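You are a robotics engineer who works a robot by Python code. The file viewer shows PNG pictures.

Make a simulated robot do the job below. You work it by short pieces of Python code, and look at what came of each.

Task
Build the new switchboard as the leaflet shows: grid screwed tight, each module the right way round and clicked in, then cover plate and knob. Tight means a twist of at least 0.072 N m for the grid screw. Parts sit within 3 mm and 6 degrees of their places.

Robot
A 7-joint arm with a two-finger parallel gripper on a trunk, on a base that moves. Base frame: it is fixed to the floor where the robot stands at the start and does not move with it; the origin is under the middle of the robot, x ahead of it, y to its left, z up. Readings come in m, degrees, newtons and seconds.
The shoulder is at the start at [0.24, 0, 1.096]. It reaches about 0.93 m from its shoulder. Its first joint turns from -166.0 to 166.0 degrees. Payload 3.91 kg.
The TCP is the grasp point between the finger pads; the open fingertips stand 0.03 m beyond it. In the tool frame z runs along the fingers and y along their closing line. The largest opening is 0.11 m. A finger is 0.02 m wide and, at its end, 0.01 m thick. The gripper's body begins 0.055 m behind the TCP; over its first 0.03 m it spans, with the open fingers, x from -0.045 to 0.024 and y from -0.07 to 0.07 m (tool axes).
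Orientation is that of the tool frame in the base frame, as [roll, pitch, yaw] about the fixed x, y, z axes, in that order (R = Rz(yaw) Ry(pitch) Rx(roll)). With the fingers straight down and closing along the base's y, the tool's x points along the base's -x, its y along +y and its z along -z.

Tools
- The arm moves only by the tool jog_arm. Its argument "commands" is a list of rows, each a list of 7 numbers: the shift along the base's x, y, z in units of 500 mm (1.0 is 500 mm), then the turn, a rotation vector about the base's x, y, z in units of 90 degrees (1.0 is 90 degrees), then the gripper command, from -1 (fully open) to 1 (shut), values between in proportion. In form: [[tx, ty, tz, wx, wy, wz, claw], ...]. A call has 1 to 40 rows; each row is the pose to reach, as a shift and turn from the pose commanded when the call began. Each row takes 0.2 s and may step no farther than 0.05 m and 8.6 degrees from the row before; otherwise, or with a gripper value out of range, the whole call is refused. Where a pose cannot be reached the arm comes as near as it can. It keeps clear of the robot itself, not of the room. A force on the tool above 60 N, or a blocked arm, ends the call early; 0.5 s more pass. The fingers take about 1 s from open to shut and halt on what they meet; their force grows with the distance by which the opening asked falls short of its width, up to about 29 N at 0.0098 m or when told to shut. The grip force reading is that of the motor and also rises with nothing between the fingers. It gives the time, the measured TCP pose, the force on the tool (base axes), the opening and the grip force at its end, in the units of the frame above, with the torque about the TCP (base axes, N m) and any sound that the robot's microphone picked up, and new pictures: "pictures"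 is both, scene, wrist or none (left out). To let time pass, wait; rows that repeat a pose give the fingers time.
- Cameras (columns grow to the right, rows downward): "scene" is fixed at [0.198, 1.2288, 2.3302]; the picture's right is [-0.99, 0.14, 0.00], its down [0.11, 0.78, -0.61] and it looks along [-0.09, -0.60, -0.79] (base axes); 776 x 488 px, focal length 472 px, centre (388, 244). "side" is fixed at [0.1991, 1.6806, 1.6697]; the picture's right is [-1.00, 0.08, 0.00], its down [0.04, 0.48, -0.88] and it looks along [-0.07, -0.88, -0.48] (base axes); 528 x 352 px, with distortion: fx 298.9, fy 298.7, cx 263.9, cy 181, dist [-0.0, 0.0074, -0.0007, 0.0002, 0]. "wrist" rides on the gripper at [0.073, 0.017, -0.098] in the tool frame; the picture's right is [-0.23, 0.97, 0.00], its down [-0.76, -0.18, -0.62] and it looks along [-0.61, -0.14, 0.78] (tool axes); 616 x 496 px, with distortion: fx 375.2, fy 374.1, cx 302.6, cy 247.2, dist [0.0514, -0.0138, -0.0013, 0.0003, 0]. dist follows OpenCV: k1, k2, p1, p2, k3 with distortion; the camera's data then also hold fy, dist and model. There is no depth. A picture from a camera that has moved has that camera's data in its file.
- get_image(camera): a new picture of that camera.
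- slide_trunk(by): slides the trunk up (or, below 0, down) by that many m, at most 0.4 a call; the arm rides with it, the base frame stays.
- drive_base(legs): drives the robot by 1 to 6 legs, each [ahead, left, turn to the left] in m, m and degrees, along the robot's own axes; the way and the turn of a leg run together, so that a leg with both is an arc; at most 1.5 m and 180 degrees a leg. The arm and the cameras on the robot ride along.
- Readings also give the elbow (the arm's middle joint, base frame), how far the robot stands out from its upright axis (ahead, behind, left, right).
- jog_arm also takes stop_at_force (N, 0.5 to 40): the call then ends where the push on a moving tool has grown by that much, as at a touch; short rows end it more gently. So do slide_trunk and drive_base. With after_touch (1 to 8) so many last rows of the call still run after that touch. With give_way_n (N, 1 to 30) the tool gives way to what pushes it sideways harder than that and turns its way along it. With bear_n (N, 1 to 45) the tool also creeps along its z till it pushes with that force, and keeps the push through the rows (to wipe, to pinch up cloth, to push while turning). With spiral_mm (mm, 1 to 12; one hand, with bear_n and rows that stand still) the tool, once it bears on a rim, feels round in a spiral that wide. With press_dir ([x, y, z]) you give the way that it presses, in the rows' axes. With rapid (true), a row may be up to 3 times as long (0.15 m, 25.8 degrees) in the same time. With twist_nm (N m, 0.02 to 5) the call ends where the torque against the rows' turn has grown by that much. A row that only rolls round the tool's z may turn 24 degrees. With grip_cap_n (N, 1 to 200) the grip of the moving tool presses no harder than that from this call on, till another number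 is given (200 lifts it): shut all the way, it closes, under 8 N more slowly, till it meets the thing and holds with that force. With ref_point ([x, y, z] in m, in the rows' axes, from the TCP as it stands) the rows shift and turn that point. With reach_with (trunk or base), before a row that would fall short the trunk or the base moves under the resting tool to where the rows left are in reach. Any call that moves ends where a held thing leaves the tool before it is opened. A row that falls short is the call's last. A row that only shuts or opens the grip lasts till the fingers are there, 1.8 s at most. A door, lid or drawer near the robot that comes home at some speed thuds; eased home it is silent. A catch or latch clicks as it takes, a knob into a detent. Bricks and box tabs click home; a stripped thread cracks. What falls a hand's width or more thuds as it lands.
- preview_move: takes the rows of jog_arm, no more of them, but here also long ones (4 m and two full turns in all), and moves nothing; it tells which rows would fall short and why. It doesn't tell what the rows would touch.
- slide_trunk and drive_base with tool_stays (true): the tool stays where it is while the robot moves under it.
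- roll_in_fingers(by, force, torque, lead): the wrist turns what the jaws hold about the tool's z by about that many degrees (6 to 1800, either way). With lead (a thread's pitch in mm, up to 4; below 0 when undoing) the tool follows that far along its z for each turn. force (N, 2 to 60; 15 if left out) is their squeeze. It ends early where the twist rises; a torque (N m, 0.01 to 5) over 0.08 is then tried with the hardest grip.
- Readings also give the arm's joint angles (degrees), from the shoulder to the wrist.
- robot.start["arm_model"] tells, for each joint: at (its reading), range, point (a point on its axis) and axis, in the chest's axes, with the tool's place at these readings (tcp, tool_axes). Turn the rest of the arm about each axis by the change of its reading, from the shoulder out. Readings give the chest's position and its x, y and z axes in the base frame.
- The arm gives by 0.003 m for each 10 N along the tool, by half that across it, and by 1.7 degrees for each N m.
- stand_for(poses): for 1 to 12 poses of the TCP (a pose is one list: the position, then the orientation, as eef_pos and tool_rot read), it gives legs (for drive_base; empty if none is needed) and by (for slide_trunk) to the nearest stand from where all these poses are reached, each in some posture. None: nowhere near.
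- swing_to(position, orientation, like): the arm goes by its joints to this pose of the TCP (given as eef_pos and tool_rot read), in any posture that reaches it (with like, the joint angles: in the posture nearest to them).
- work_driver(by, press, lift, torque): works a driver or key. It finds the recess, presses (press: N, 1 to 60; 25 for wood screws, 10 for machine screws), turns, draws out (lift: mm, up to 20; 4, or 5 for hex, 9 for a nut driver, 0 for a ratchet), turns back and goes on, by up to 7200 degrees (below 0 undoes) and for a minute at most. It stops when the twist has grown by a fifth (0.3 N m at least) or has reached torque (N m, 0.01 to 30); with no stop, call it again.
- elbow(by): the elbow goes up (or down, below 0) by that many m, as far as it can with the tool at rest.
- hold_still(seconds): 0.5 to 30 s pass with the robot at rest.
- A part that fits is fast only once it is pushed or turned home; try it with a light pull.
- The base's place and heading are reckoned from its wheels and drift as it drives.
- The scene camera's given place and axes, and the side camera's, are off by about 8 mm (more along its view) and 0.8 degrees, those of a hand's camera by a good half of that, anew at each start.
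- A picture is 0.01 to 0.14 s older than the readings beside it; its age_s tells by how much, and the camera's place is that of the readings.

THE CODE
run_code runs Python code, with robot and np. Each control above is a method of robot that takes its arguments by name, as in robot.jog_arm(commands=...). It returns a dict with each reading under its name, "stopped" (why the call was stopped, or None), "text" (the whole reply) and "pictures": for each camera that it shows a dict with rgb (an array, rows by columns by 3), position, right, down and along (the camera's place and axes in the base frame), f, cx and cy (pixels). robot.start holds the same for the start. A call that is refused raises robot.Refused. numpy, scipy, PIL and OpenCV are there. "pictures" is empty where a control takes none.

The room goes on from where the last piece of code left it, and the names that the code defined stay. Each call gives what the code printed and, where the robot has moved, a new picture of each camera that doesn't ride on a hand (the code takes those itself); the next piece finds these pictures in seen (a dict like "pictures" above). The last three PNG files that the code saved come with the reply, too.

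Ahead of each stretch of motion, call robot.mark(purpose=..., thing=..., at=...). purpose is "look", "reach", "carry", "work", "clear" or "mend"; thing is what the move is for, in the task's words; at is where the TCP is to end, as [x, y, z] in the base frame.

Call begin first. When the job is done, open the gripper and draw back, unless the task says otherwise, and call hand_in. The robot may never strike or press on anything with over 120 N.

Request:
begin()

```text
The code runs in /workdir/runs/start0.
time_s: 0.0
eef_pos: [0.4171, 0.2486, 1.0772]
tool_rot: [-180.0, 0.0, 180.0]
force: [0.8, 0.5, 0.1]
moment: [-0.02, -0.01, 0.02]
finger_gap: 0.11
gripper_force: 0.0
joint angles: [-116.0, 89.9, 55.2, 131.9, 65.2, 115.2, 158.5]
elbow: [0.1104, 0.3383, 1.1158]
trunk travel left (down, up): [-0.611, 0.071]
robot x, y, heading: [-0.0001, -0.0019, 0.3]
stands out: [0.465, 0.34, 0.406, 0.34]
chest position: [0.1398, 0.0003, 1.0957]
chest axes: [[1.0, 0.0, 0.0], [0.0, 1.0, 0.0], [0.0, 0.0, 1.0]]
at 0 s; pictures: scene, side
```

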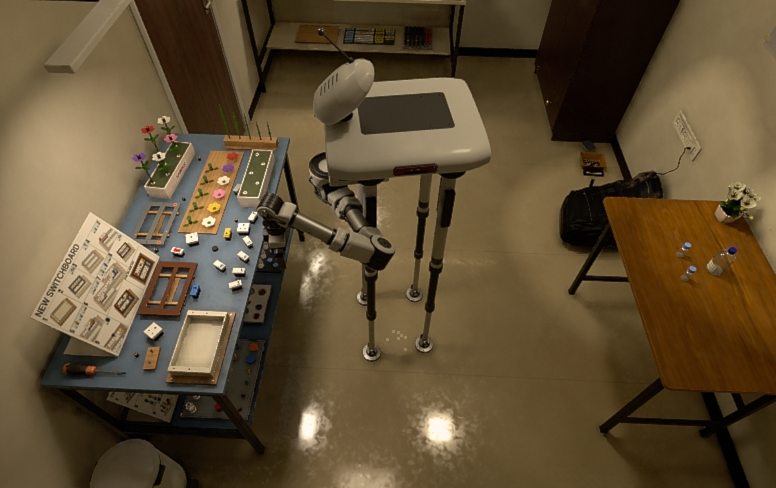

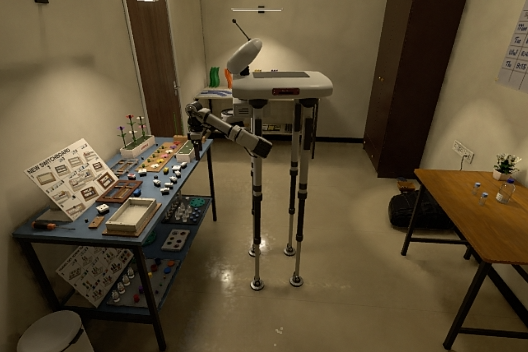

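```python
from PIL import Image
import cv2, json
print(robot.start.keys())
print(robot.start['arm_model'])
def save(p,name,crop=None,s=1):
    im=Image.fromarray(np.asarray(p['rgb'] if isinstance(p,dict) else p).astype(np.uint8))
    if crop: im=im.crop(crop)
    if s!=1: im=im.resize((int(im.width*s),int(im.height*s)),Image.LANCZOS)
    im.save(name)
sc=robot.get_image(camera='scene')
print(sc.keys())
print(sc['text'])
p=sc['pictures']['scene']
print({k:v for k,v in p.items() if k!='rgb'})
save(p,'a.png',(20,170,300,410),4)
w=robot.get_image(camera='wrist')['pictures']['wrist']
print({k:v for k,v in w.items() if k!='rgb'})
save(w,'b.png',None,2)
sd=robot.get_image(camera='side')['pictures']['side']
save(sd,'c.png',(10,110,220,260),5)
```

```text
dict_keys(['stopped', 'text', 'time_s', 'eef_pos', 'tool_rot', 'force', 'moment', 'finger_gap', 'gripper_force', 'joint angles', 'elbow', 'trunk travel left (down, up)', 'robot x, y, heading', 'stands out', 'chest position', 'chest axes', 'pictures', 'arm_model'])
{'at': [-116.04, 89.92, 55.23, 131.92, 65.18, 115.16, 158.52], 'range': [[-164.0, 164.0], [-66.0, 124.0], [-147.0, 147.0], [2.0, 147.0], [-164.0, 164.0], [-115.0, 115.0], [-172.0, 172.0]], 'point': [[0.1, 0.0, 0.1], [0.1, 0.0, 0.0], [0.0526, 0.097, -0.0002], [-0.032, 0.3362, 0.0196], [0.0709, 0.3301, 0.082], [0.2771, 0.249, 0.1861], [0.2771, 0.249, 0.1161]], 'axis': [[0.0, 0.0, -1.0], [0.8985, 0.439, 0.0], [-0.439, 0.8985, -0.0014], [0.5129, 0.2493, -0.8215], [0.8422, -0.3314, 0.4253], [0.3661, 0.9306, 0.0], [0.0001, 0.0, -1.0]], 'slides': [False, False, False, False, False, False, False], 'tcp': [0.2771, 0.249, -0.0189], 'tool_axes': [[-1.0, 0.0, -0.0001], [0.0, 1.0, 0.0], [0.0001, 0.0, -1.0]]}
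dict_keys(['stopped', 'text', 'taken', 'pictures'])
taken
{'position': array([0.198 , 1.2288, 2.3302]), 'right': array([-0.9897,  0.1434,  0.    ]), 'down': array([ 0.1136,  0.784 , -0.6103]), 'along': array([-0.0875, -0.604 , -0.7922]), 'f': 472.3, 'cx': 388.0, 'cy': 244.0, 'age_s': 0.119}
{'position': array([0.3438, 0.2666, 1.175 ]), 'right': array([ 2.266e-01,  9.740e-01, -6.000e-04]), 'down': array([ 0.7628, -0.1771,  0.6219]), 'along': array([ 0.6057, -0.1414, -0.783 ]), 'f': 375.2, 'cx': 302.6, 'cy': 247.2, 'fy': 374.1, 'dist': array([ 0.0514, -0.0138, -0.0013,  0.0003,  0.    ]), 'model': 'radial', 'age_s': 0.048}
at 0 s; pictures: a.png, b.png, c.png
```

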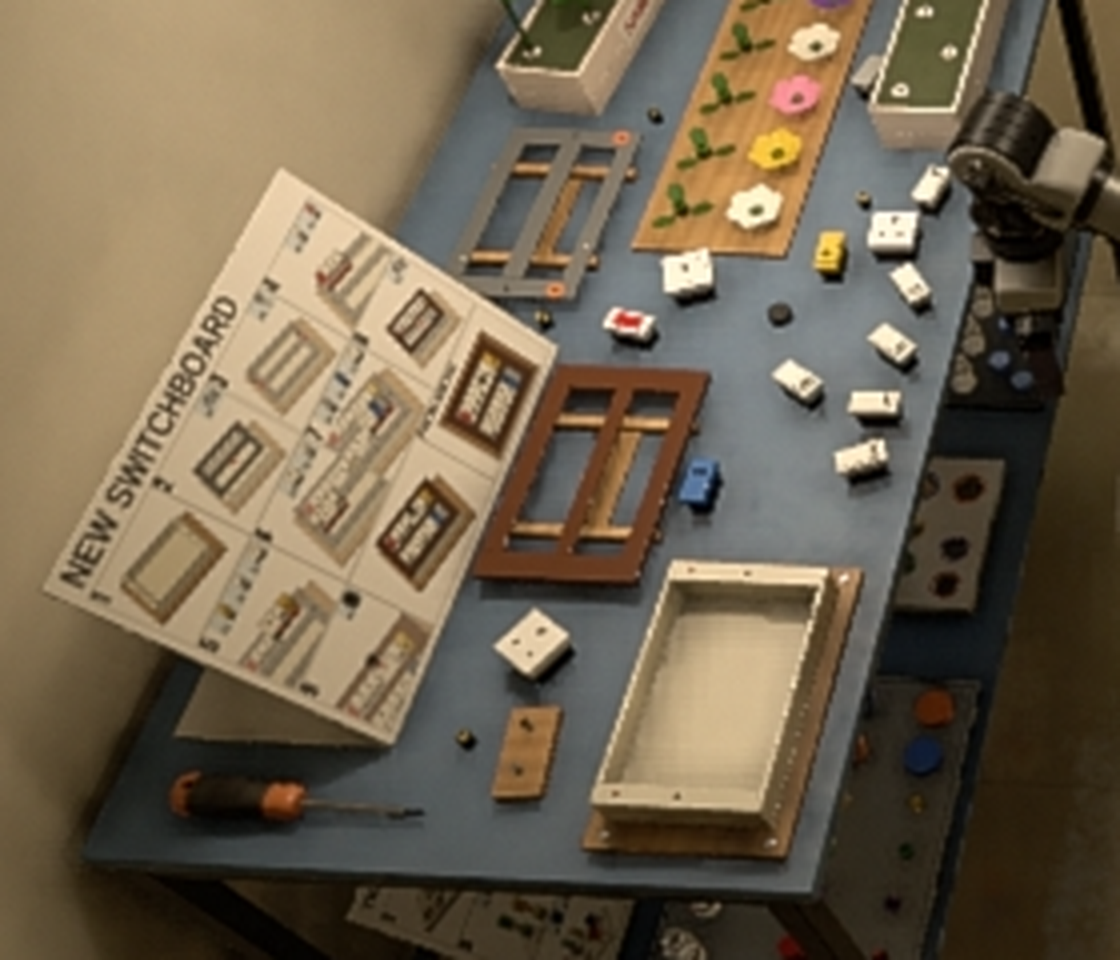

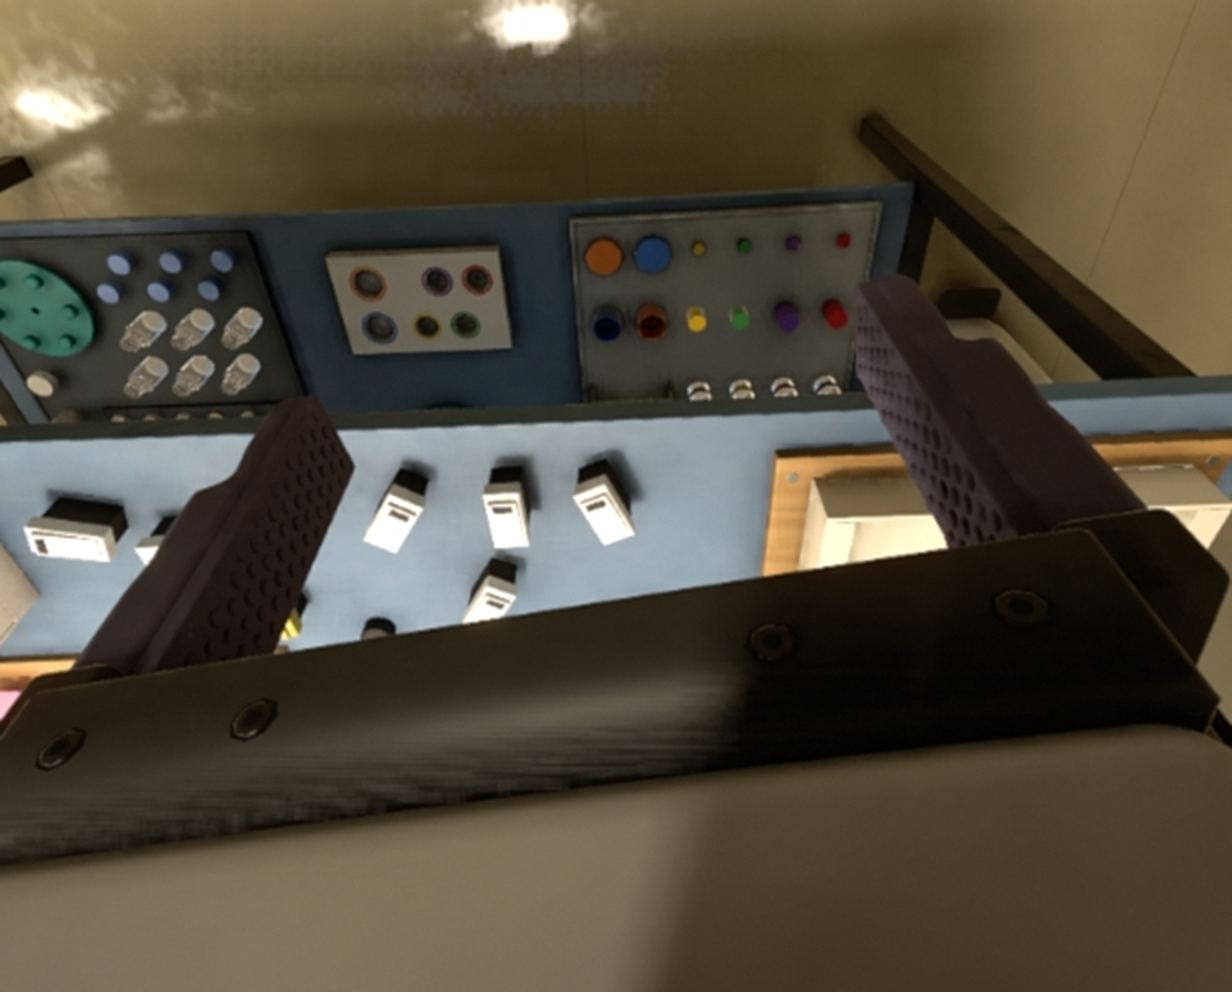

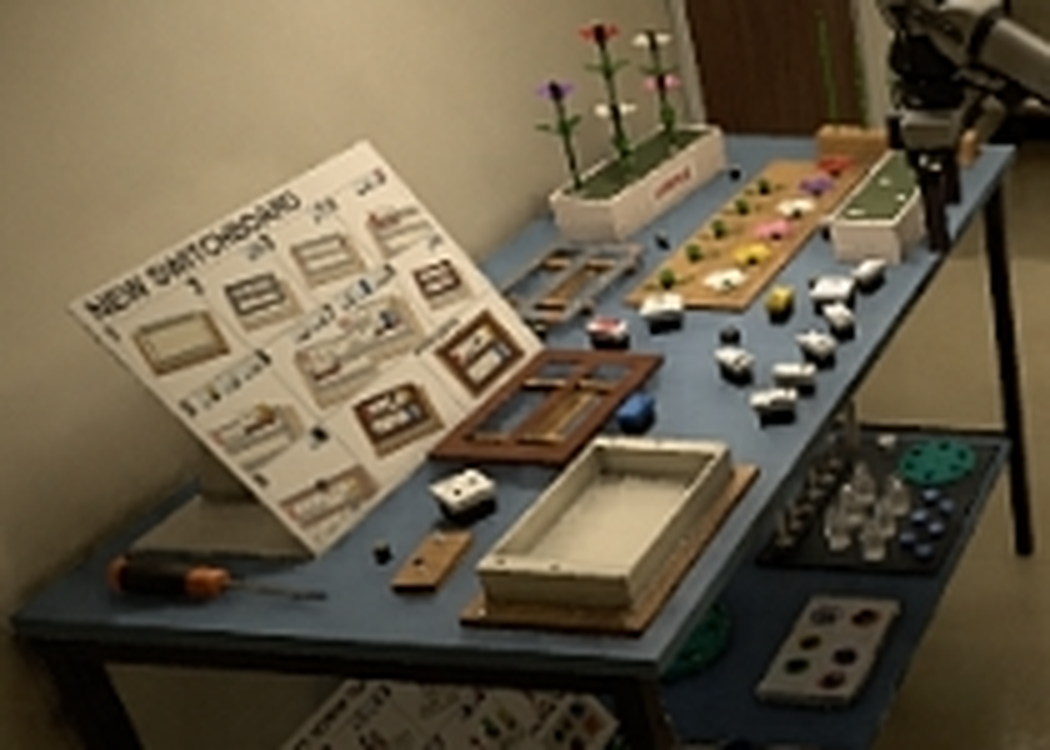

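```python
from scipy.spatial.transform import Rotation as Rot
np.set_printoptions(precision=4,suppress=True,linewidth=160)
def Kd(p):
    K=np.array([[p['f'],0,p['cx']],[0,p.get('fy',p['f']),p['cy']],[0,0,1.]])
    d=np.array(p.get('dist',np.zeros(5)),float)
    return K,d
def Rc(p):
    M=np.array([p['right'],p['down'],p['along']],float).T
    U,_,Vt=np.linalg.svd(M); return U@Vt
def ray(p,uv):
    K,d=Kd(p)
    n=cv2.undistortPoints(np.array(uv,float).reshape(-1,1,2),K,d).reshape(-1,2)
    v=np.c_[n,np.ones(len(n))]@Rc(p).T
    v/=np.linalg.norm(v,axis=1)[:,None]
    return v if np.ndim(uv)>1 else v[0]
def proj(p,X):
    K,d=Kd(p); X=np.array(X,float)
    Y=(X.reshape(-1,3)-p['position'])@Rc(p)
    uv=cv2.projectPoints(Y,np.zeros(3),np.zeros(3),K,d)[0].reshape(-1,2)
    return uv if X.ndim>1 else uv[0]
def onz(p,uv,z):
    v=ray(p,uv); o=np.array(p['position'])
    t=(z-o[2])/v[...,2]
    return o+v*t[...,None]
def tri(*obs):
    A=np.zeros((3,3));b=np.zeros(3)
    for p,uv in obs:
        v=ray(p,uv);M=np.eye(3)-np.outer(v,v);A+=M;b+=M@p['position']
    X=np.linalg.solve(A,b)
    return X,[float(np.linalg.norm(proj(p,X)-uv).round(2)) for p,uv in obs]
def avg(cam,n=6):
    ps=[robot.get_image(camera=cam)['pictures'][cam] for i in range(n)]
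    q=dict(ps[-1]); q['rgb']=np.mean([x['rgb'].astype(float) for x in ps],0).round().astype(np.uint8); return q
S0=avg('scene',8); D0=avg('side',8); W0=avg('wrist',4)
a=lambda x,y:(20+x/4-.5+.125,170+y/4-.5+.125)
c=lambda x,y:(10+x/5-.4,110+y/5-.4)
pts={'leafTL':(a(44,590),c(68,305)),'leafTR':(a(281,168),c(362,141)),'leafBL':(a(390,745),c(318,556)),'leafBR':(a(558,346),c(548,352)),
'tabcorner':(a(818,890),c(660,668)),'tabcorner2':(a(85,855),c(12,620)),'boxc1':(a(592,803),c(478,572)),'boxc2':(a(762,812),c(628,580)),'boxc3':(a(830,568),c(730,443)),'boxc4':(a(672,561),c(595,438)),
'knob':(a(779,313),c(730,334)),'tip':(a(424,813),c(326,596)),'cov1':(a(476,576),c(430,456)),'cov2':(a(711,373),c(663,355))}
for k,(u,v) in pts.items(): print(k,*tri((S0,u),(D0,v)))
print('knob w',tri((S0,a(779,313)),(W0,(379/2,628/2))))
print('mod w',tri((S0,a(875,404)),(W0,(507/2,515/2))))
save(S0,'a.png',(25,205,165,365),7)
save(S0,'b.png',(120,180,270,320),7)
```

```text
leafTL [1.1737 0.3881 1.0661] [3.07, 2.12]
leafTR [ 1.1    -0.0301  1.0663] [3.17, 1.98]
leafBL [1.0319 0.4104 0.7967] [1.31, 0.94]
leafBR [ 0.954  -0.0128  0.7941] [1.31, 0.86]
tabcorner [0.6615 0.5859 0.7782] [1.15, 0.85]
tabcorner2 [1.2782 0.4697 0.7813] [2.74, 2.05]
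boxc1 [0.8332 0.5102 0.8394] [1.28, 0.92]
boxc2 [0.6908 0.54   0.8439] [0.84, 0.61]
boxc3 [0.6481 0.3216 0.8533] [1.09, 0.75]
boxc4 [0.7921 0.2913 0.8479] [1.74, 1.19]
knob [ 0.7307 -0.0092  0.8118] [1.2, 0.78]
tip [0.9912 0.4797 0.7985] [1.73, 1.26]
cov1 [0.9786 0.262  0.8166] [1.66, 1.14]
cov2 [0.7866 0.0685 0.8266] [1.59, 1.05]
knob w (array([ 0.7254, -0.0038,  0.8025]), [2.65, 7.65])
mod w (array([0.6148, 0.14  , 0.8345]), [1.54, 4.9])
at 0 s; pictures: a.png, b.png
```

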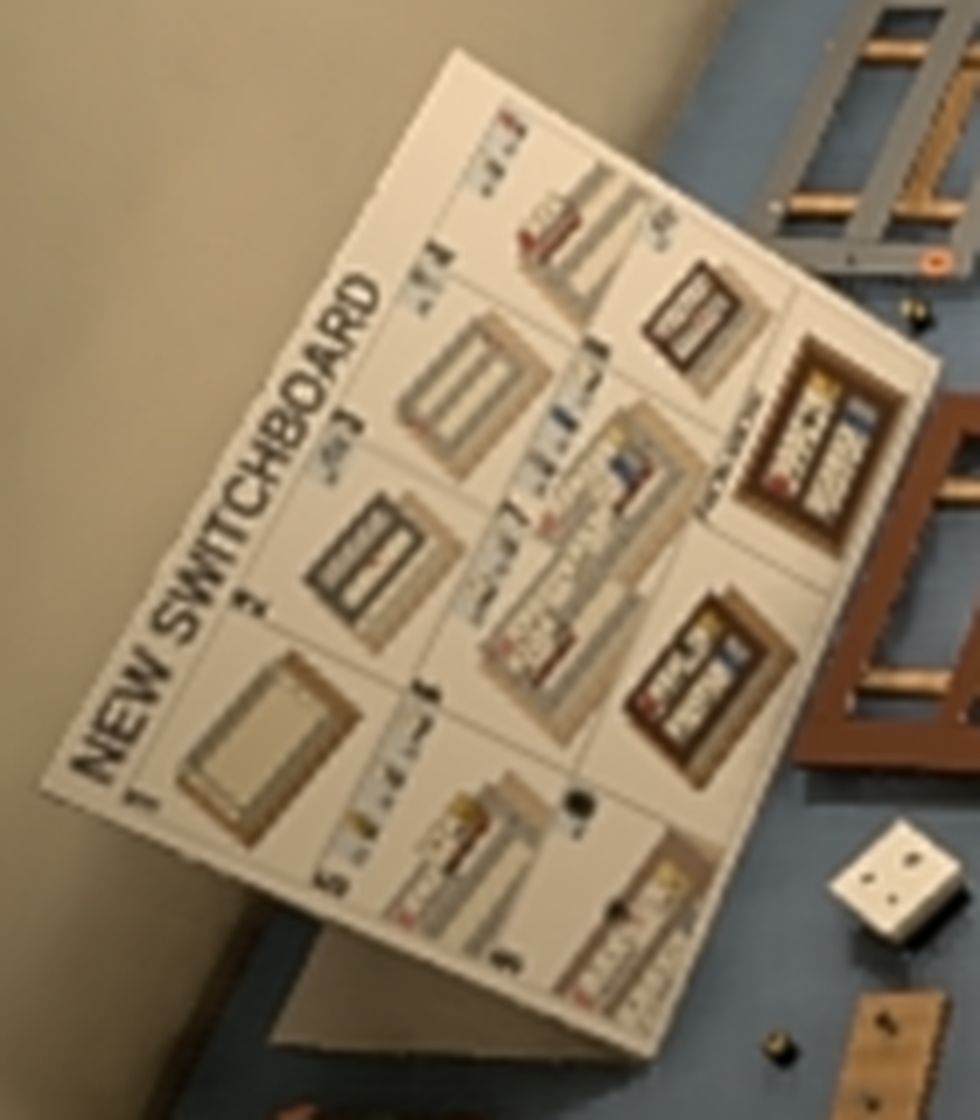

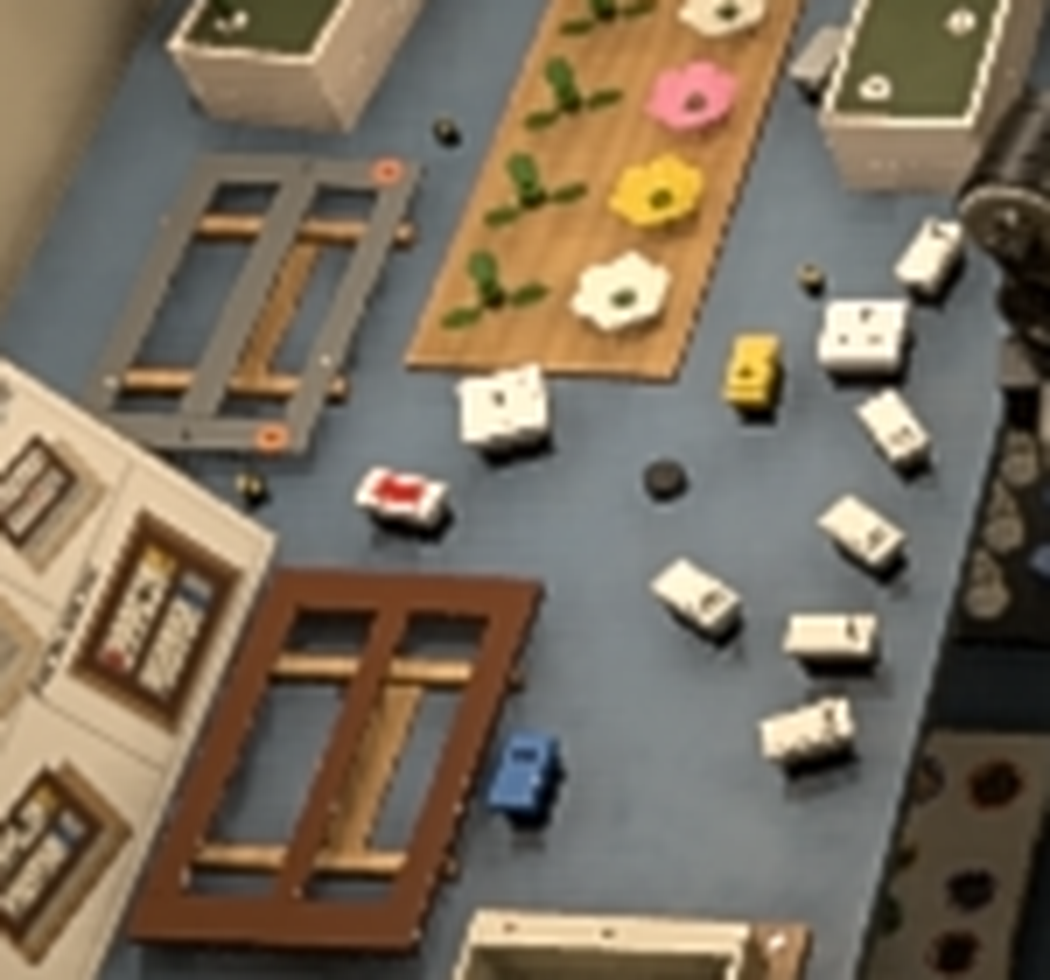

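```python
AM=robot.start['arm_model']
Q0=np.array(AM['at']);RNG=np.array(AM['range']);PT=np.array(AM['point']);AX=np.array(AM['axis']);AX/=np.linalg.norm(AX,axis=1)[:,None]
def fk(q,full=False):
    R=np.eye(3);t=np.zeros(3);P=[];A=[]
    for i in range(7):
        P.append(R@PT[i]+t);A.append(R@AX[i])
        r=Rot.from_rotvec(AX[i]*np.radians(q[i]-Q0[i])).as_matrix()
        t=R@(PT[i]-r@PT[i])+t;R=R@r
    p=R@np.array(AM['tcp'])+t;Rt=R@np.array(AM['tool_axes']).T
    return (p,Rt,np.array(P),np.array(A)) if full else (p,Rt)
print(fk(np.zeros(7),True))
b=lambda x,y:(120+x/7-.43,180+y/7-.43)
for k,uv,z in [('grid',b(250,300),.815),('gridc',b(422,162),.815),('cover',b(340,755),.82),('red',b(402,495),.81),('far sw',b(930,255),.81),('near sw',b(830,635),.81),('grey',b(820,60),.81),('screw1',a(527,720),.81),('screw2',a(518,768),.81),('handle',a(240,795),.8),('hend',a(172,795),.8),('tip',a(424,813),.79),('sock',a(533,642),.81),('edge',a(945,420),.785),('edge',a(818,890),.785)]:
    print(k,onz(S0,uv,z))
poses=[[0.93,-0.17,0.83,180,0,170],[0.93,-0.17,0.95,180,0,170],[0.76,0.53,0.87,180,0,170],[0.9,0.45,0.82,180,0,170],[0.62,0.14,0.81,180,0,170],[0.57,-0.15,0.81,180,0,170],[0.74,0.42,0.95,180,0,170]]
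r=robot.stand_for(poses=poses);print(r['text'])
r=robot.stand_for(poses=poses+[[1.14,0.45,0.8,180,0,170]]);print(r['text'])
save(S0,'a.png',(50,300,250,400),6)
```

```text
(array([ 0.1  , -0.   , -0.925]), array([[-1.    ,  0.0002,  0.    ],
       [ 0.0002,  1.    , -0.0001],
       [-0.    , -0.0001, -1.    ]]), array([[ 0.1   ,  0.    ,  0.1   ],
       [ 0.1   ,  0.    ,  0.    ],
       [ 0.1   ,  0.    , -0.108 ],
       [ 0.1353,  0.    , -0.36  ],
       [ 0.1   ,  0.    , -0.4752],
       [ 0.1   , -0.    , -0.72  ],
       [ 0.1   , -0.    , -0.79  ]]), array([[ 0.    ,  0.    , -1.    ],
       [-0.    , -1.    ,  0.    ],
       [-0.    ,  0.    , -1.    ],
       [-0.    , -1.    ,  0.    ],
       [-0.    ,  0.    , -1.    ],
       [-0.0001, -1.    ,  0.0001],
       [ 0.    , -0.0001, -1.    ]]))
grid [ 0.981  -0.1796  0.815 ]
gridc [ 0.8926 -0.28    0.815 ]
cover [0.881 0.163 0.82 ]
red [ 0.8745 -0.0204  0.81  ]
far sw [ 0.5797 -0.162   0.81  ]
near sw [0.6264 0.114  0.81  ]
grey [ 0.6542 -0.3392  0.81  ]
screw1 [0.908  0.4095 0.81  ]
screw2 [0.9086 0.4539 0.81  ]
handle [1.1432 0.4401 0.8   ]
hend [1.2004 0.4318 0.8   ]
tip [0.9905 0.4742 0.79  ]
sock [0.9146 0.333  0.81  ]
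edge [0.5635 0.1267 0.785 ]
edge [0.656  0.5881 0.785 ]
legs: [[0.225, 0.075, 0.0]]
by: -0.3
legs: None
by: None
at 0 s; pictures: scene, side, a.png
```

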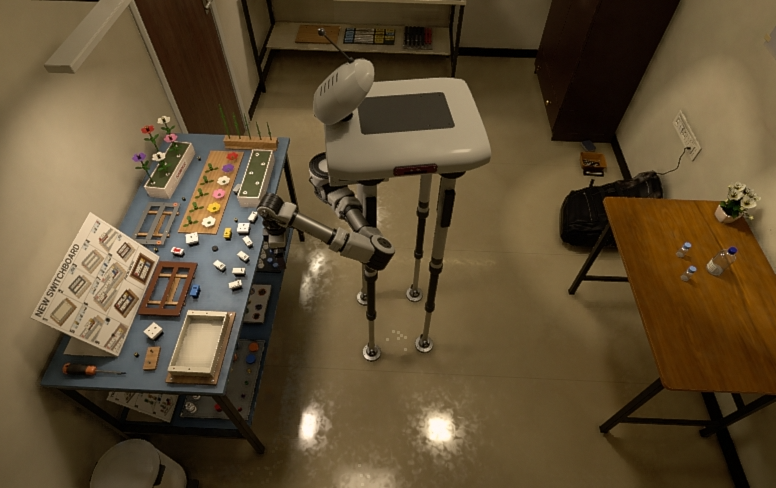

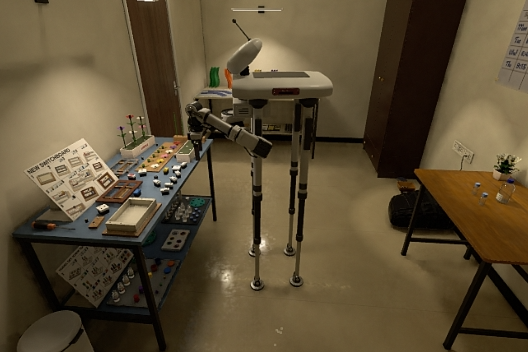

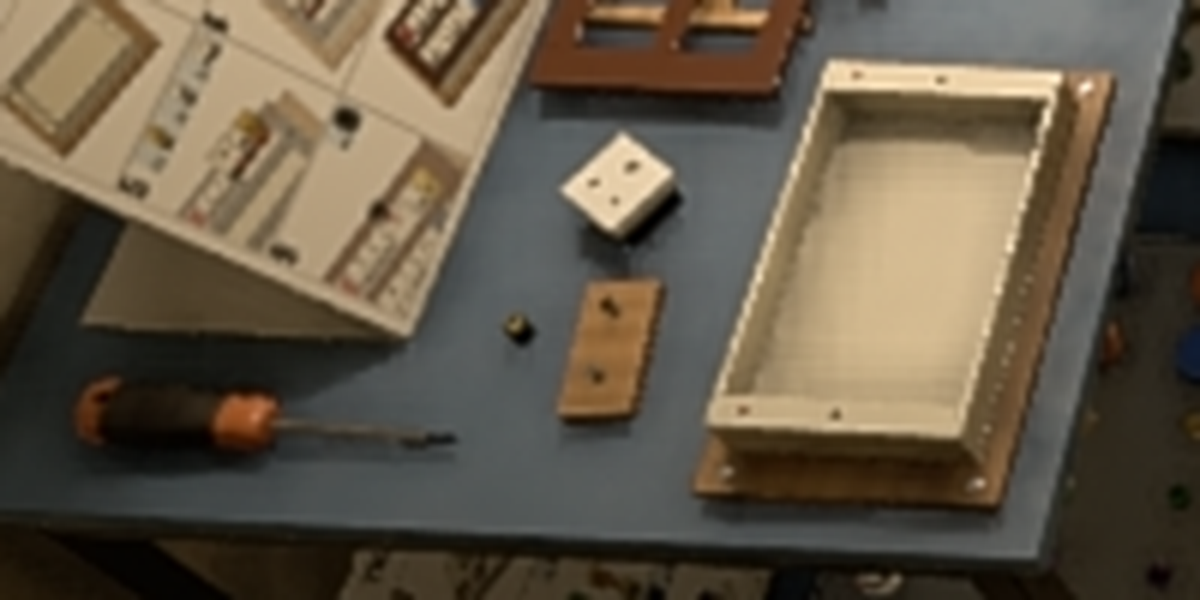

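```python
from scipy.spatial.transform import Slerp
ST={'r':robot.start,'g':-1.0}
def RT(e): return Rot.from_euler('xyz',e,degrees=True).as_matrix()
def cur():
    r=ST['r']; return np.array(r['eef_pos'],float),RT(r['tool_rot'])
def Rz(a): return Rot.from_euler('z',a,degrees=True).as_matrix()
def down(yaw,tilt=0):
    # yaw: heading of the tool's -x (the way the hand camera looks); tilt: fingers lean that way
    return Rz(yaw)@Rot.from_euler('y',-tilt,degrees=True).as_matrix()@np.diag([-1.,1,-1])
def gcmd(gap): return float(np.clip(1-2*gap/0.11,-1,1))
def rep(r,show=True):
    ST['r']=r
    if show:
        print('t %.1f'%r['time_s'],'pos',np.array(r['eef_pos']),'rot',r['tool_rot'],'F',r['force'],'M',r['moment'],'gap',r['finger_gap'],'gf',r['gripper_force'],'q',r['joint angles'],'| stopped:',r['stopped'])
        known=('time_s','eef_pos','tool_rot','force:','moment','finger_gap','gripper_force','joint angles','elbow','trunk travel','robot x','stands out','chest ')
        for l in r['text'].split('\n'):
            if l.strip() and not l.startswith(known): print('   >',l)
    return r
def rows_for(wps,v=0.04,w=7.5,rnd=0.03,ease=True,start=None):
    # wps: list of (pos,R or None,grip or None); corners rounded
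    p0,R0=cur() if start is None else start
    P=[p0];Rs=[R0];G=[ST['g']]
    for wp in wps:
        P.append(np.array(wp[0],float));Rs.append(Rs[-1] if len(wp)<2 or wp[1] is None else wp[1]);G.append(G[-1] if len(wp)<3 or wp[2] is None else wp[2])
    dp=[];dq=[];dg=[]
    for i in range(len(P)-1):
        rv=Rot.from_matrix(Rs[i+1]@Rs[i].T).as_rotvec()
        T=max(np.linalg.norm(P[i+1]-P[i])/v,np.degrees(np.linalg.norm(rv))/w,0.05)
        n=max(int(np.ceil(T*20)),1)
        for k in range(n):
            s=k/n
            dp.append(P[i]+(P[i+1]-P[i])*s);dq.append(Rot.from_rotvec(rv*s).as_matrix()@Rs[i]);dg.append(G[i]+(G[i+1]-G[i])*s)
    dp.append(P[-1]);dq.append(Rs[-1]);dg.append(G[-1])
    dp=np.array(dp);dq=np.array(dq);dg=np.array(dg)
    m=int(20*(rnd/v)*2) if ease else 1
    m=max(m,1)
    def sm(A):
        B=np.concatenate([np.repeat(A[:1],m-1,0),A,np.repeat(A[-1:],m-1,0)]);C=np.cumsum(np.concatenate([np.zeros_like(B[:1]),B]),0)
        return (C[m:]-C[:-m])/m
    dp=sm(dp);dq=sm(dq);dg=sm(dg)
    N=int(np.ceil((len(dp)-1)/20));idx=np.round(np.linspace(0,len(dp)-1,N+1)[1:]).astype(int)
    rows=[]
    for i in idx:
        U,_,Vt=np.linalg.svd(dq[i]);Rr=U@Vt
        rv=np.degrees(Rot.from_matrix(Rr@R0.T).as_rotvec())
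        rows.append([*((dp[i]-p0)/0.5),*(rv/90),float(np.clip(dg[i],-1,1))])
    return [[float(x) for x in r] for r in rows]
def go(wps,v=0.04,w=7.5,rnd=0.03,hold=0,show=True,**kw):
    rows=rows_for(wps,v,w,rnd)
    rows+= [rows[-1]]*hold
    r=robot.jog_arm(commands=rows,**kw);ST['g']=rows[-1][6]
    return rep(r,show)
def prev(wps,v=0.04,w=7.5,rnd=0.03):
    rows=rows_for(wps,v,w,rnd);print(len(rows),'rows:',robot.preview_move(commands=rows)['text'])
CAMP=np.array([0.073,0.017,-0.098])
robot.mark(purpose='reach',thing='work table with the switchboard parts',at=[0.557,0.349,1.077])
r=rep(robot.drive_base(legs=[[0.14,0.10,0]]));print(r['text'])
W1=avg('wrist',4);save(W1,'a.png',None,2)
LTL=np.array([1.1737,0.3881,1.0661]);LTR=np.array([1.1,-0.0301,1.0663]);LBL=np.array([1.0319,0.4104,0.7967]);LBR=np.array([0.954,-0.0128,0.7941])
Ln=np.cross(LBR-LBL,LTL-LBL);Ln/=np.linalg.norm(Ln);print(Ln)
def leafpose(u,v,d,yaw=-10,tilt=38,pix=(300,150)):
    X=LBL+(LBR-LBL)*u+(LTL-LBL)*v
    R=down(yaw,tilt)
    dirc=RT(robot.start['tool_rot']).T@ray(W0,pix)
    cam=X-d*(R@dirc)
    return cam-R@CAMP,R
for u,v,d in[(0.3,0.6,0.25),(0.75,0.35,0.24)]:
    p,R=leafpose(u,v,d);print(p,(p+R[:,2]*.03-LBL)@Ln);prev([(p,R)])
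```

```text
t 1.8 pos [0.5525 0.3486 1.0774] rot [-179.9, 0.0, 179.9] F [0.1, 1.0, -0.2] M [-0.01, 0.01, 0.01] gap 0.11 gf 0.0 q [-116.0, 89.9, 55.2, 131.9, 65.2, 115.2, 158.5] | stopped: None
time_s: 1.8
eef_pos: [0.5525, 0.3486, 1.0774]
tool_rot: [-179.9, 0.0, 179.9]
force: [0.1, 1.0, -0.2]
moment: [-0.01, 0.01, 0.01]
finger_gap: 0.11
gripper_force: 0.0
joint angles: [-116.0, 89.9, 55.2, 131.9, 65.2, 115.2, 158.5]
elbow: [0.2451, 0.4368, 1.1171]
trunk travel left (down, up): [-0.611, 0.071]
robot x, y, heading: [0.1351, 0.1007, -0.2]
stands out: [0.465, 0.34, 0.406, 0.34]
chest position: [0.2753, 0.102, 1.0967]
chest axes: [[1.0, -0.0029, -0.0001], [0.0029, 1.0, -0.0003], [0.0001, 0.0003, 1.0]]
[-0.8685  0.157   0.4701]
[0.9961 0.2951 1.0447] 0.10216894096286545
13 rows: every row is in reach
[0.934  0.1078 0.9714] 0.09221507891337224
14 rows: every row is in reach
at 2 s; pictures: scene, side, a.png
```

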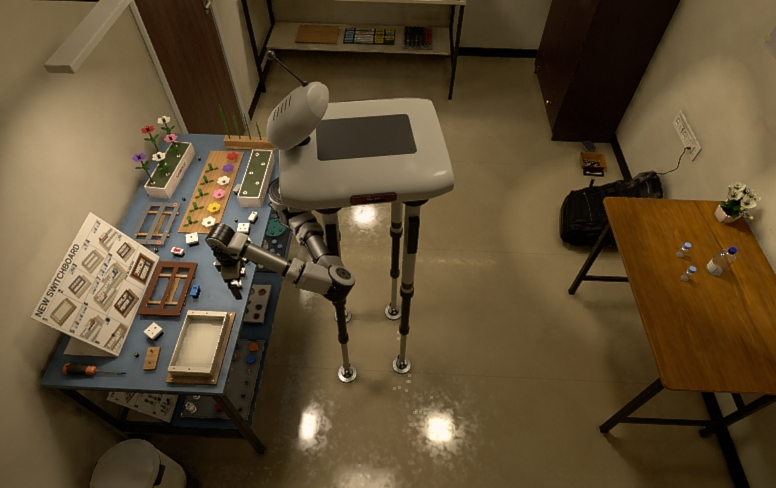

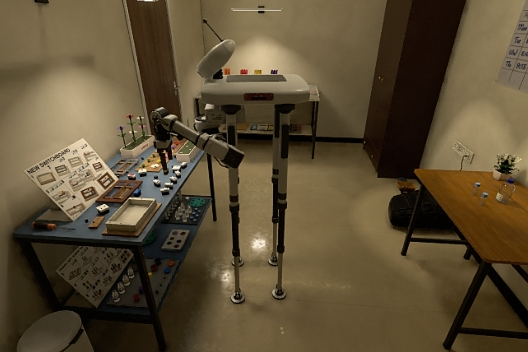

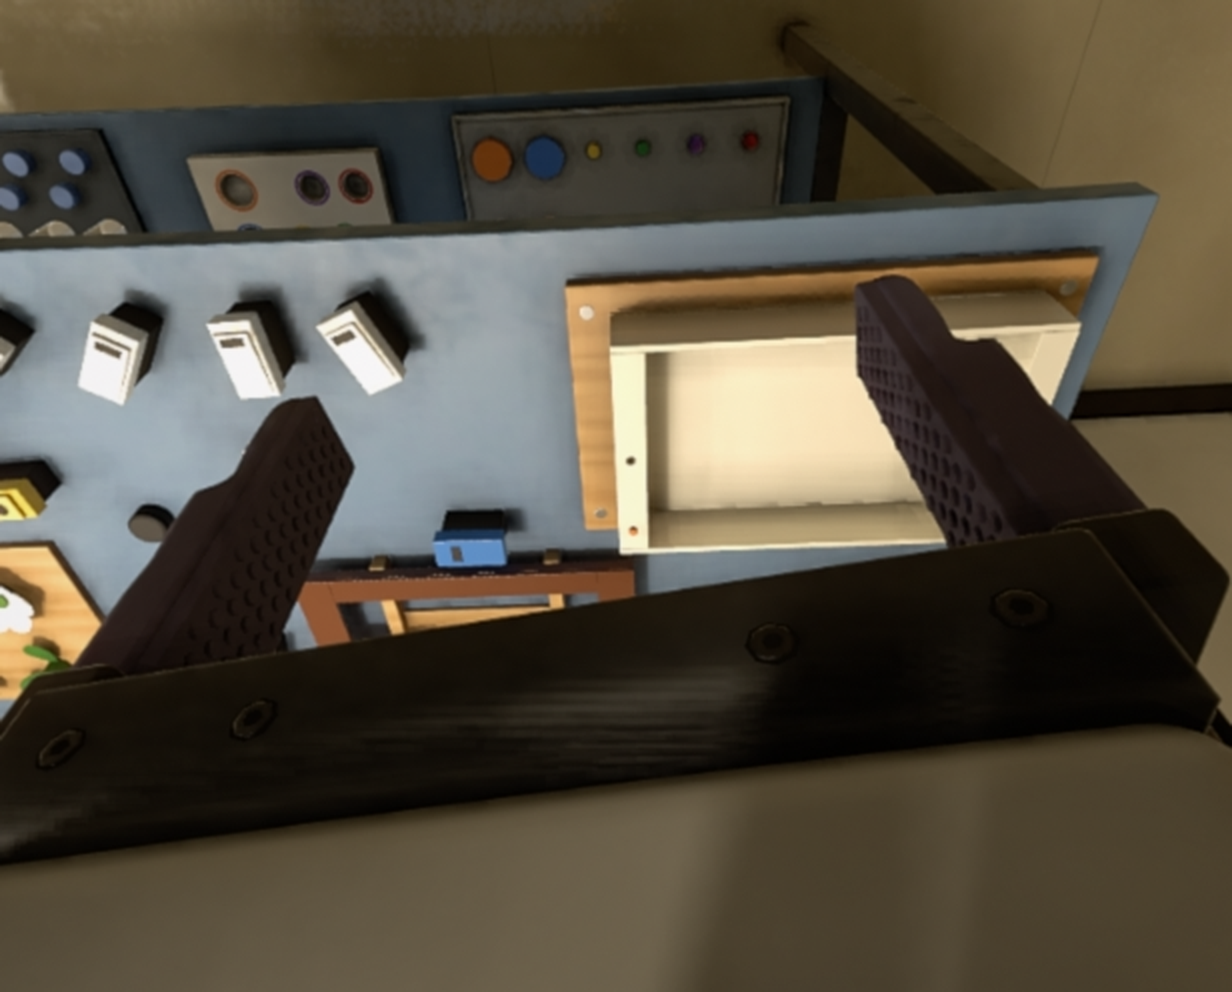

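```python
p,R=leafpose(0.33,0.56,0.26,yaw=-6,tilt=36)
robot.mark(purpose='look',thing='leaflet',at=p.tolist())
go([([0.76,0.37,1.03],down(-2,6))])
W2=avg('wrist',4);save(W2,'a.png',(0,0,616,350),2)
go([(p,R)])
L1=avg('wrist',6)
def rect(p,name,s=3200,box=(0,1,0,1)):
    u0,u1,v0,v1=box
    Wd=int(0.43*s*(u1-u0));H=int(0.306*s*(v1-v0))
    u,v=np.meshgrid(np.linspace(u0,u1,Wd),np.linspace(v1,v0,H))
    X=LBL+u[...,None]*(LBR-LBL)+v[...,None]*(LTL-LBL)
    uv=proj(p,X.reshape(-1,3)).reshape(H,Wd,2).astype(np.float32)
    im=cv2.remap(p['rgb'],uv[...,0],uv[...,1],cv2.INTER_LANCZOS4);Image.fromarray(im).save(name);return im
rect(L1,'b.png');save(L1['rgb'][::-1,::-1],'c.png',(0,140,616,496),2.5)
```

```text
t 3.5 pos [0.7619 0.3693 1.032 ] rot [179.8, 5.8, 178.0] F [-0.6, 0.3, 0.4] M [-0.03, 0.0, 0.04] gap 0.11 gf 0.1 q [-92.5, 100.2, 76.3, 109.2, 77.6, 93.9, 162.8] | stopped: None
   > joints allow a turn about the tool's z of: [10.0, -130.0]
t 5.6 pos [0.9817 0.2809 1.0417] rot [-179.8, 36.3, 174.0] F [-0.1, -0.1, 0.2] M [0.03, 0.06, 0.03] gap 0.11 gf 0.1 q [-69.7, 94.4, 78.1, 95.9, 97.5, 67.6, 157.3] | stopped: None
   > joints allow a turn about the tool's z of: [10.0, -360.0]
at 6 s; pictures: scene, side, a.png, b.png, c.png
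```

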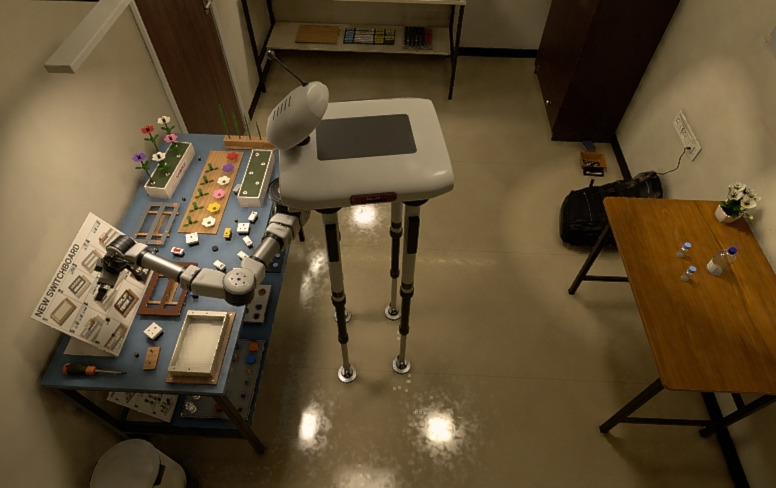

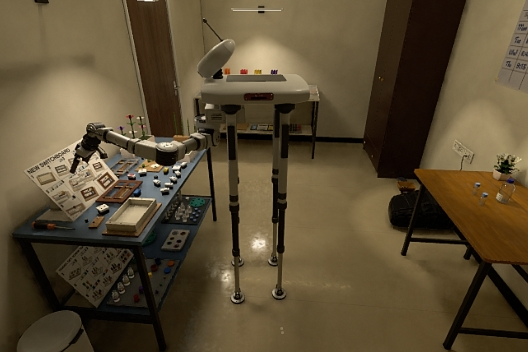

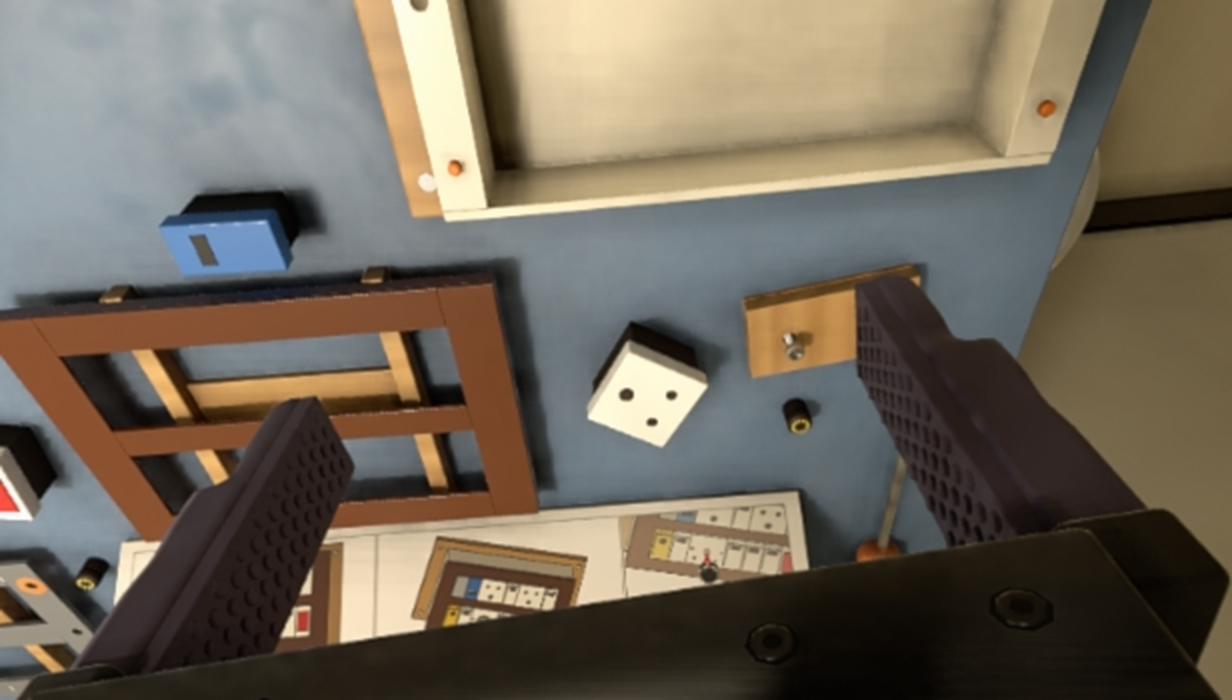

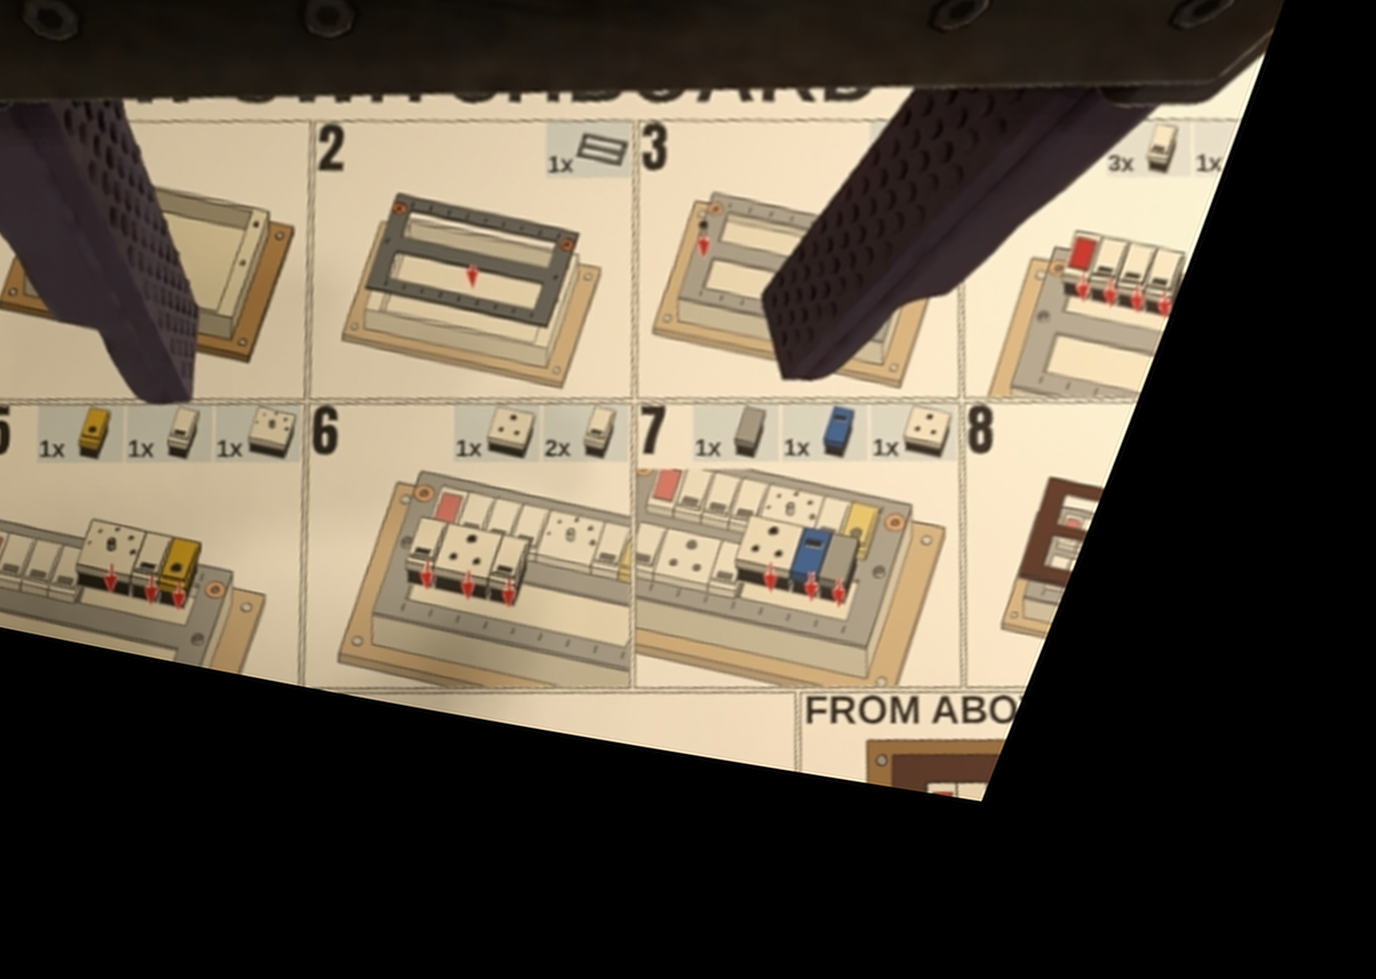

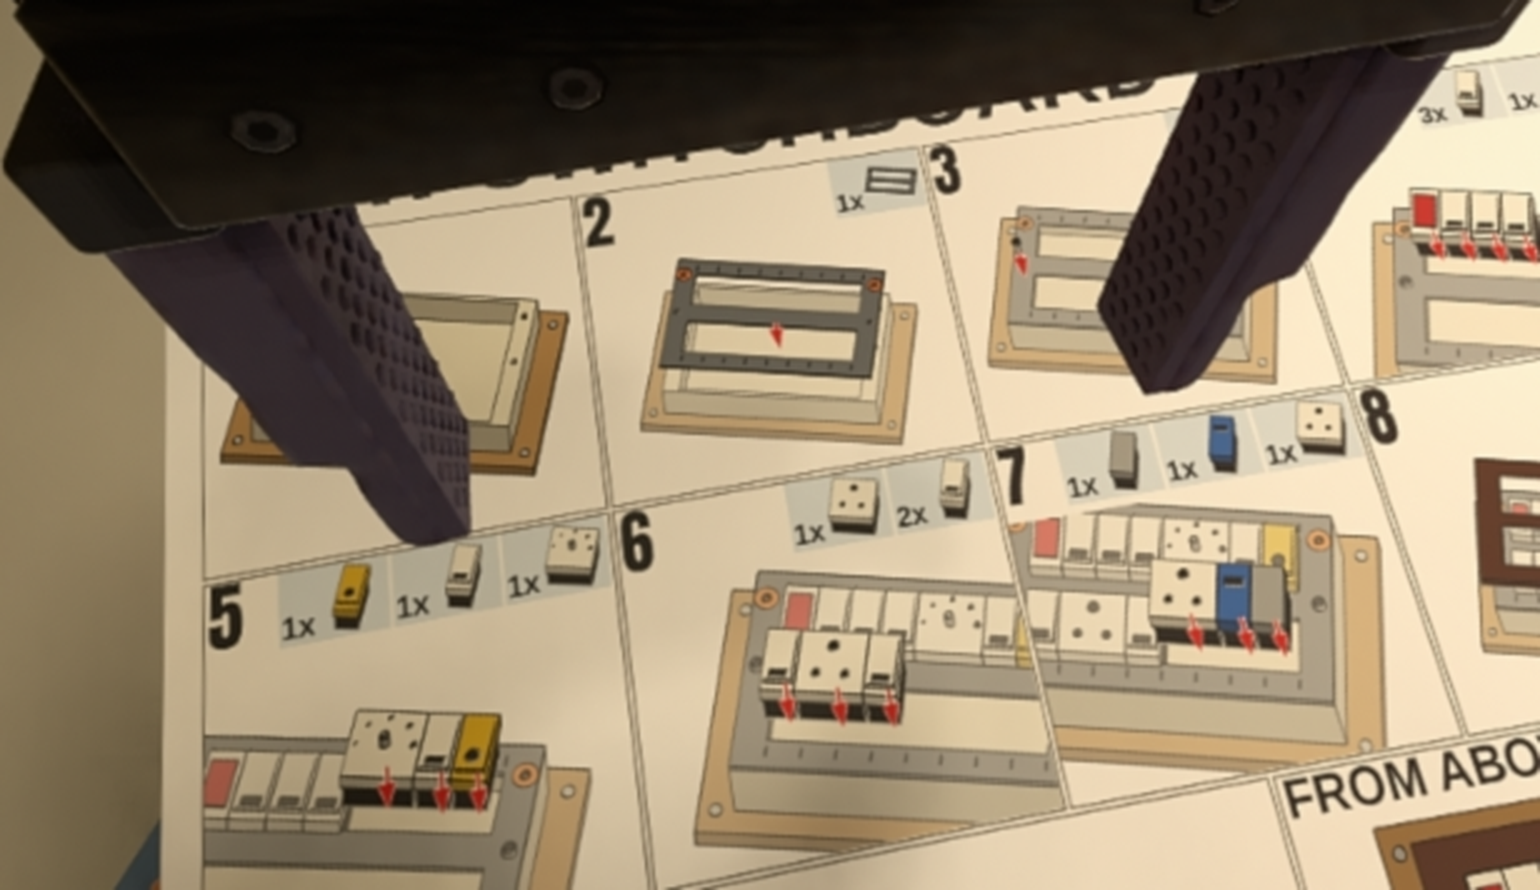

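```python
p,R=leafpose(0.74,0.60,0.26,yaw=-6,tilt=36)
p2,R2=leafpose(0.72,0.21,0.22,yaw=-6,tilt=34)
print(p2,(p2+R2[:,2]*.03-LBL)@Ln)
robot.mark(purpose='look',thing='leaflet',at=p2.tolist())
go([(p,R)])
L2=avg('wrist',6)
rect(L2,'a.png',4500,(0.4,1,0.3,0.95))
go([(p2,R2)])
L3=avg('wrist',6)
rect(L3,'b.png',4500,(0.25,1,0,0.62))
rect(W2,'c.png',4500,(0,0.7,0,0.3))
```

```text
[0.9375 0.113  0.9292] 0.07110087833736937
t 7.3 pos [0.9532 0.1031 1.0507] rot [-179.9, 35.7, 174.1] F [-0.2, -0.4, 0.8] M [0.01, 0.05, 0.02] gap 0.11 gf 0.0 q [-57.9, 100.4, 79.1, 109.2, 103.2, 72.5, 130.1] | stopped: None
   > joints allow a turn about the tool's z of: [40.0, -330.0]
t 8.6 pos [0.9399 0.1102 0.9278] rot [179.6, 34.3, 173.9] F [-0.5, -0.4, -0.2] M [0.03, 0.0, -0.01] gap 0.11 gf 0.0 q [-60.3, 91.6, 91.4, 114.7, 116.8, 66.6, 125.3] | stopped: None
   > joints allow a turn about the tool's z of: [60.0, -340.0]
at 9 s; pictures: scene, side, a.png, b.png, c.png
```

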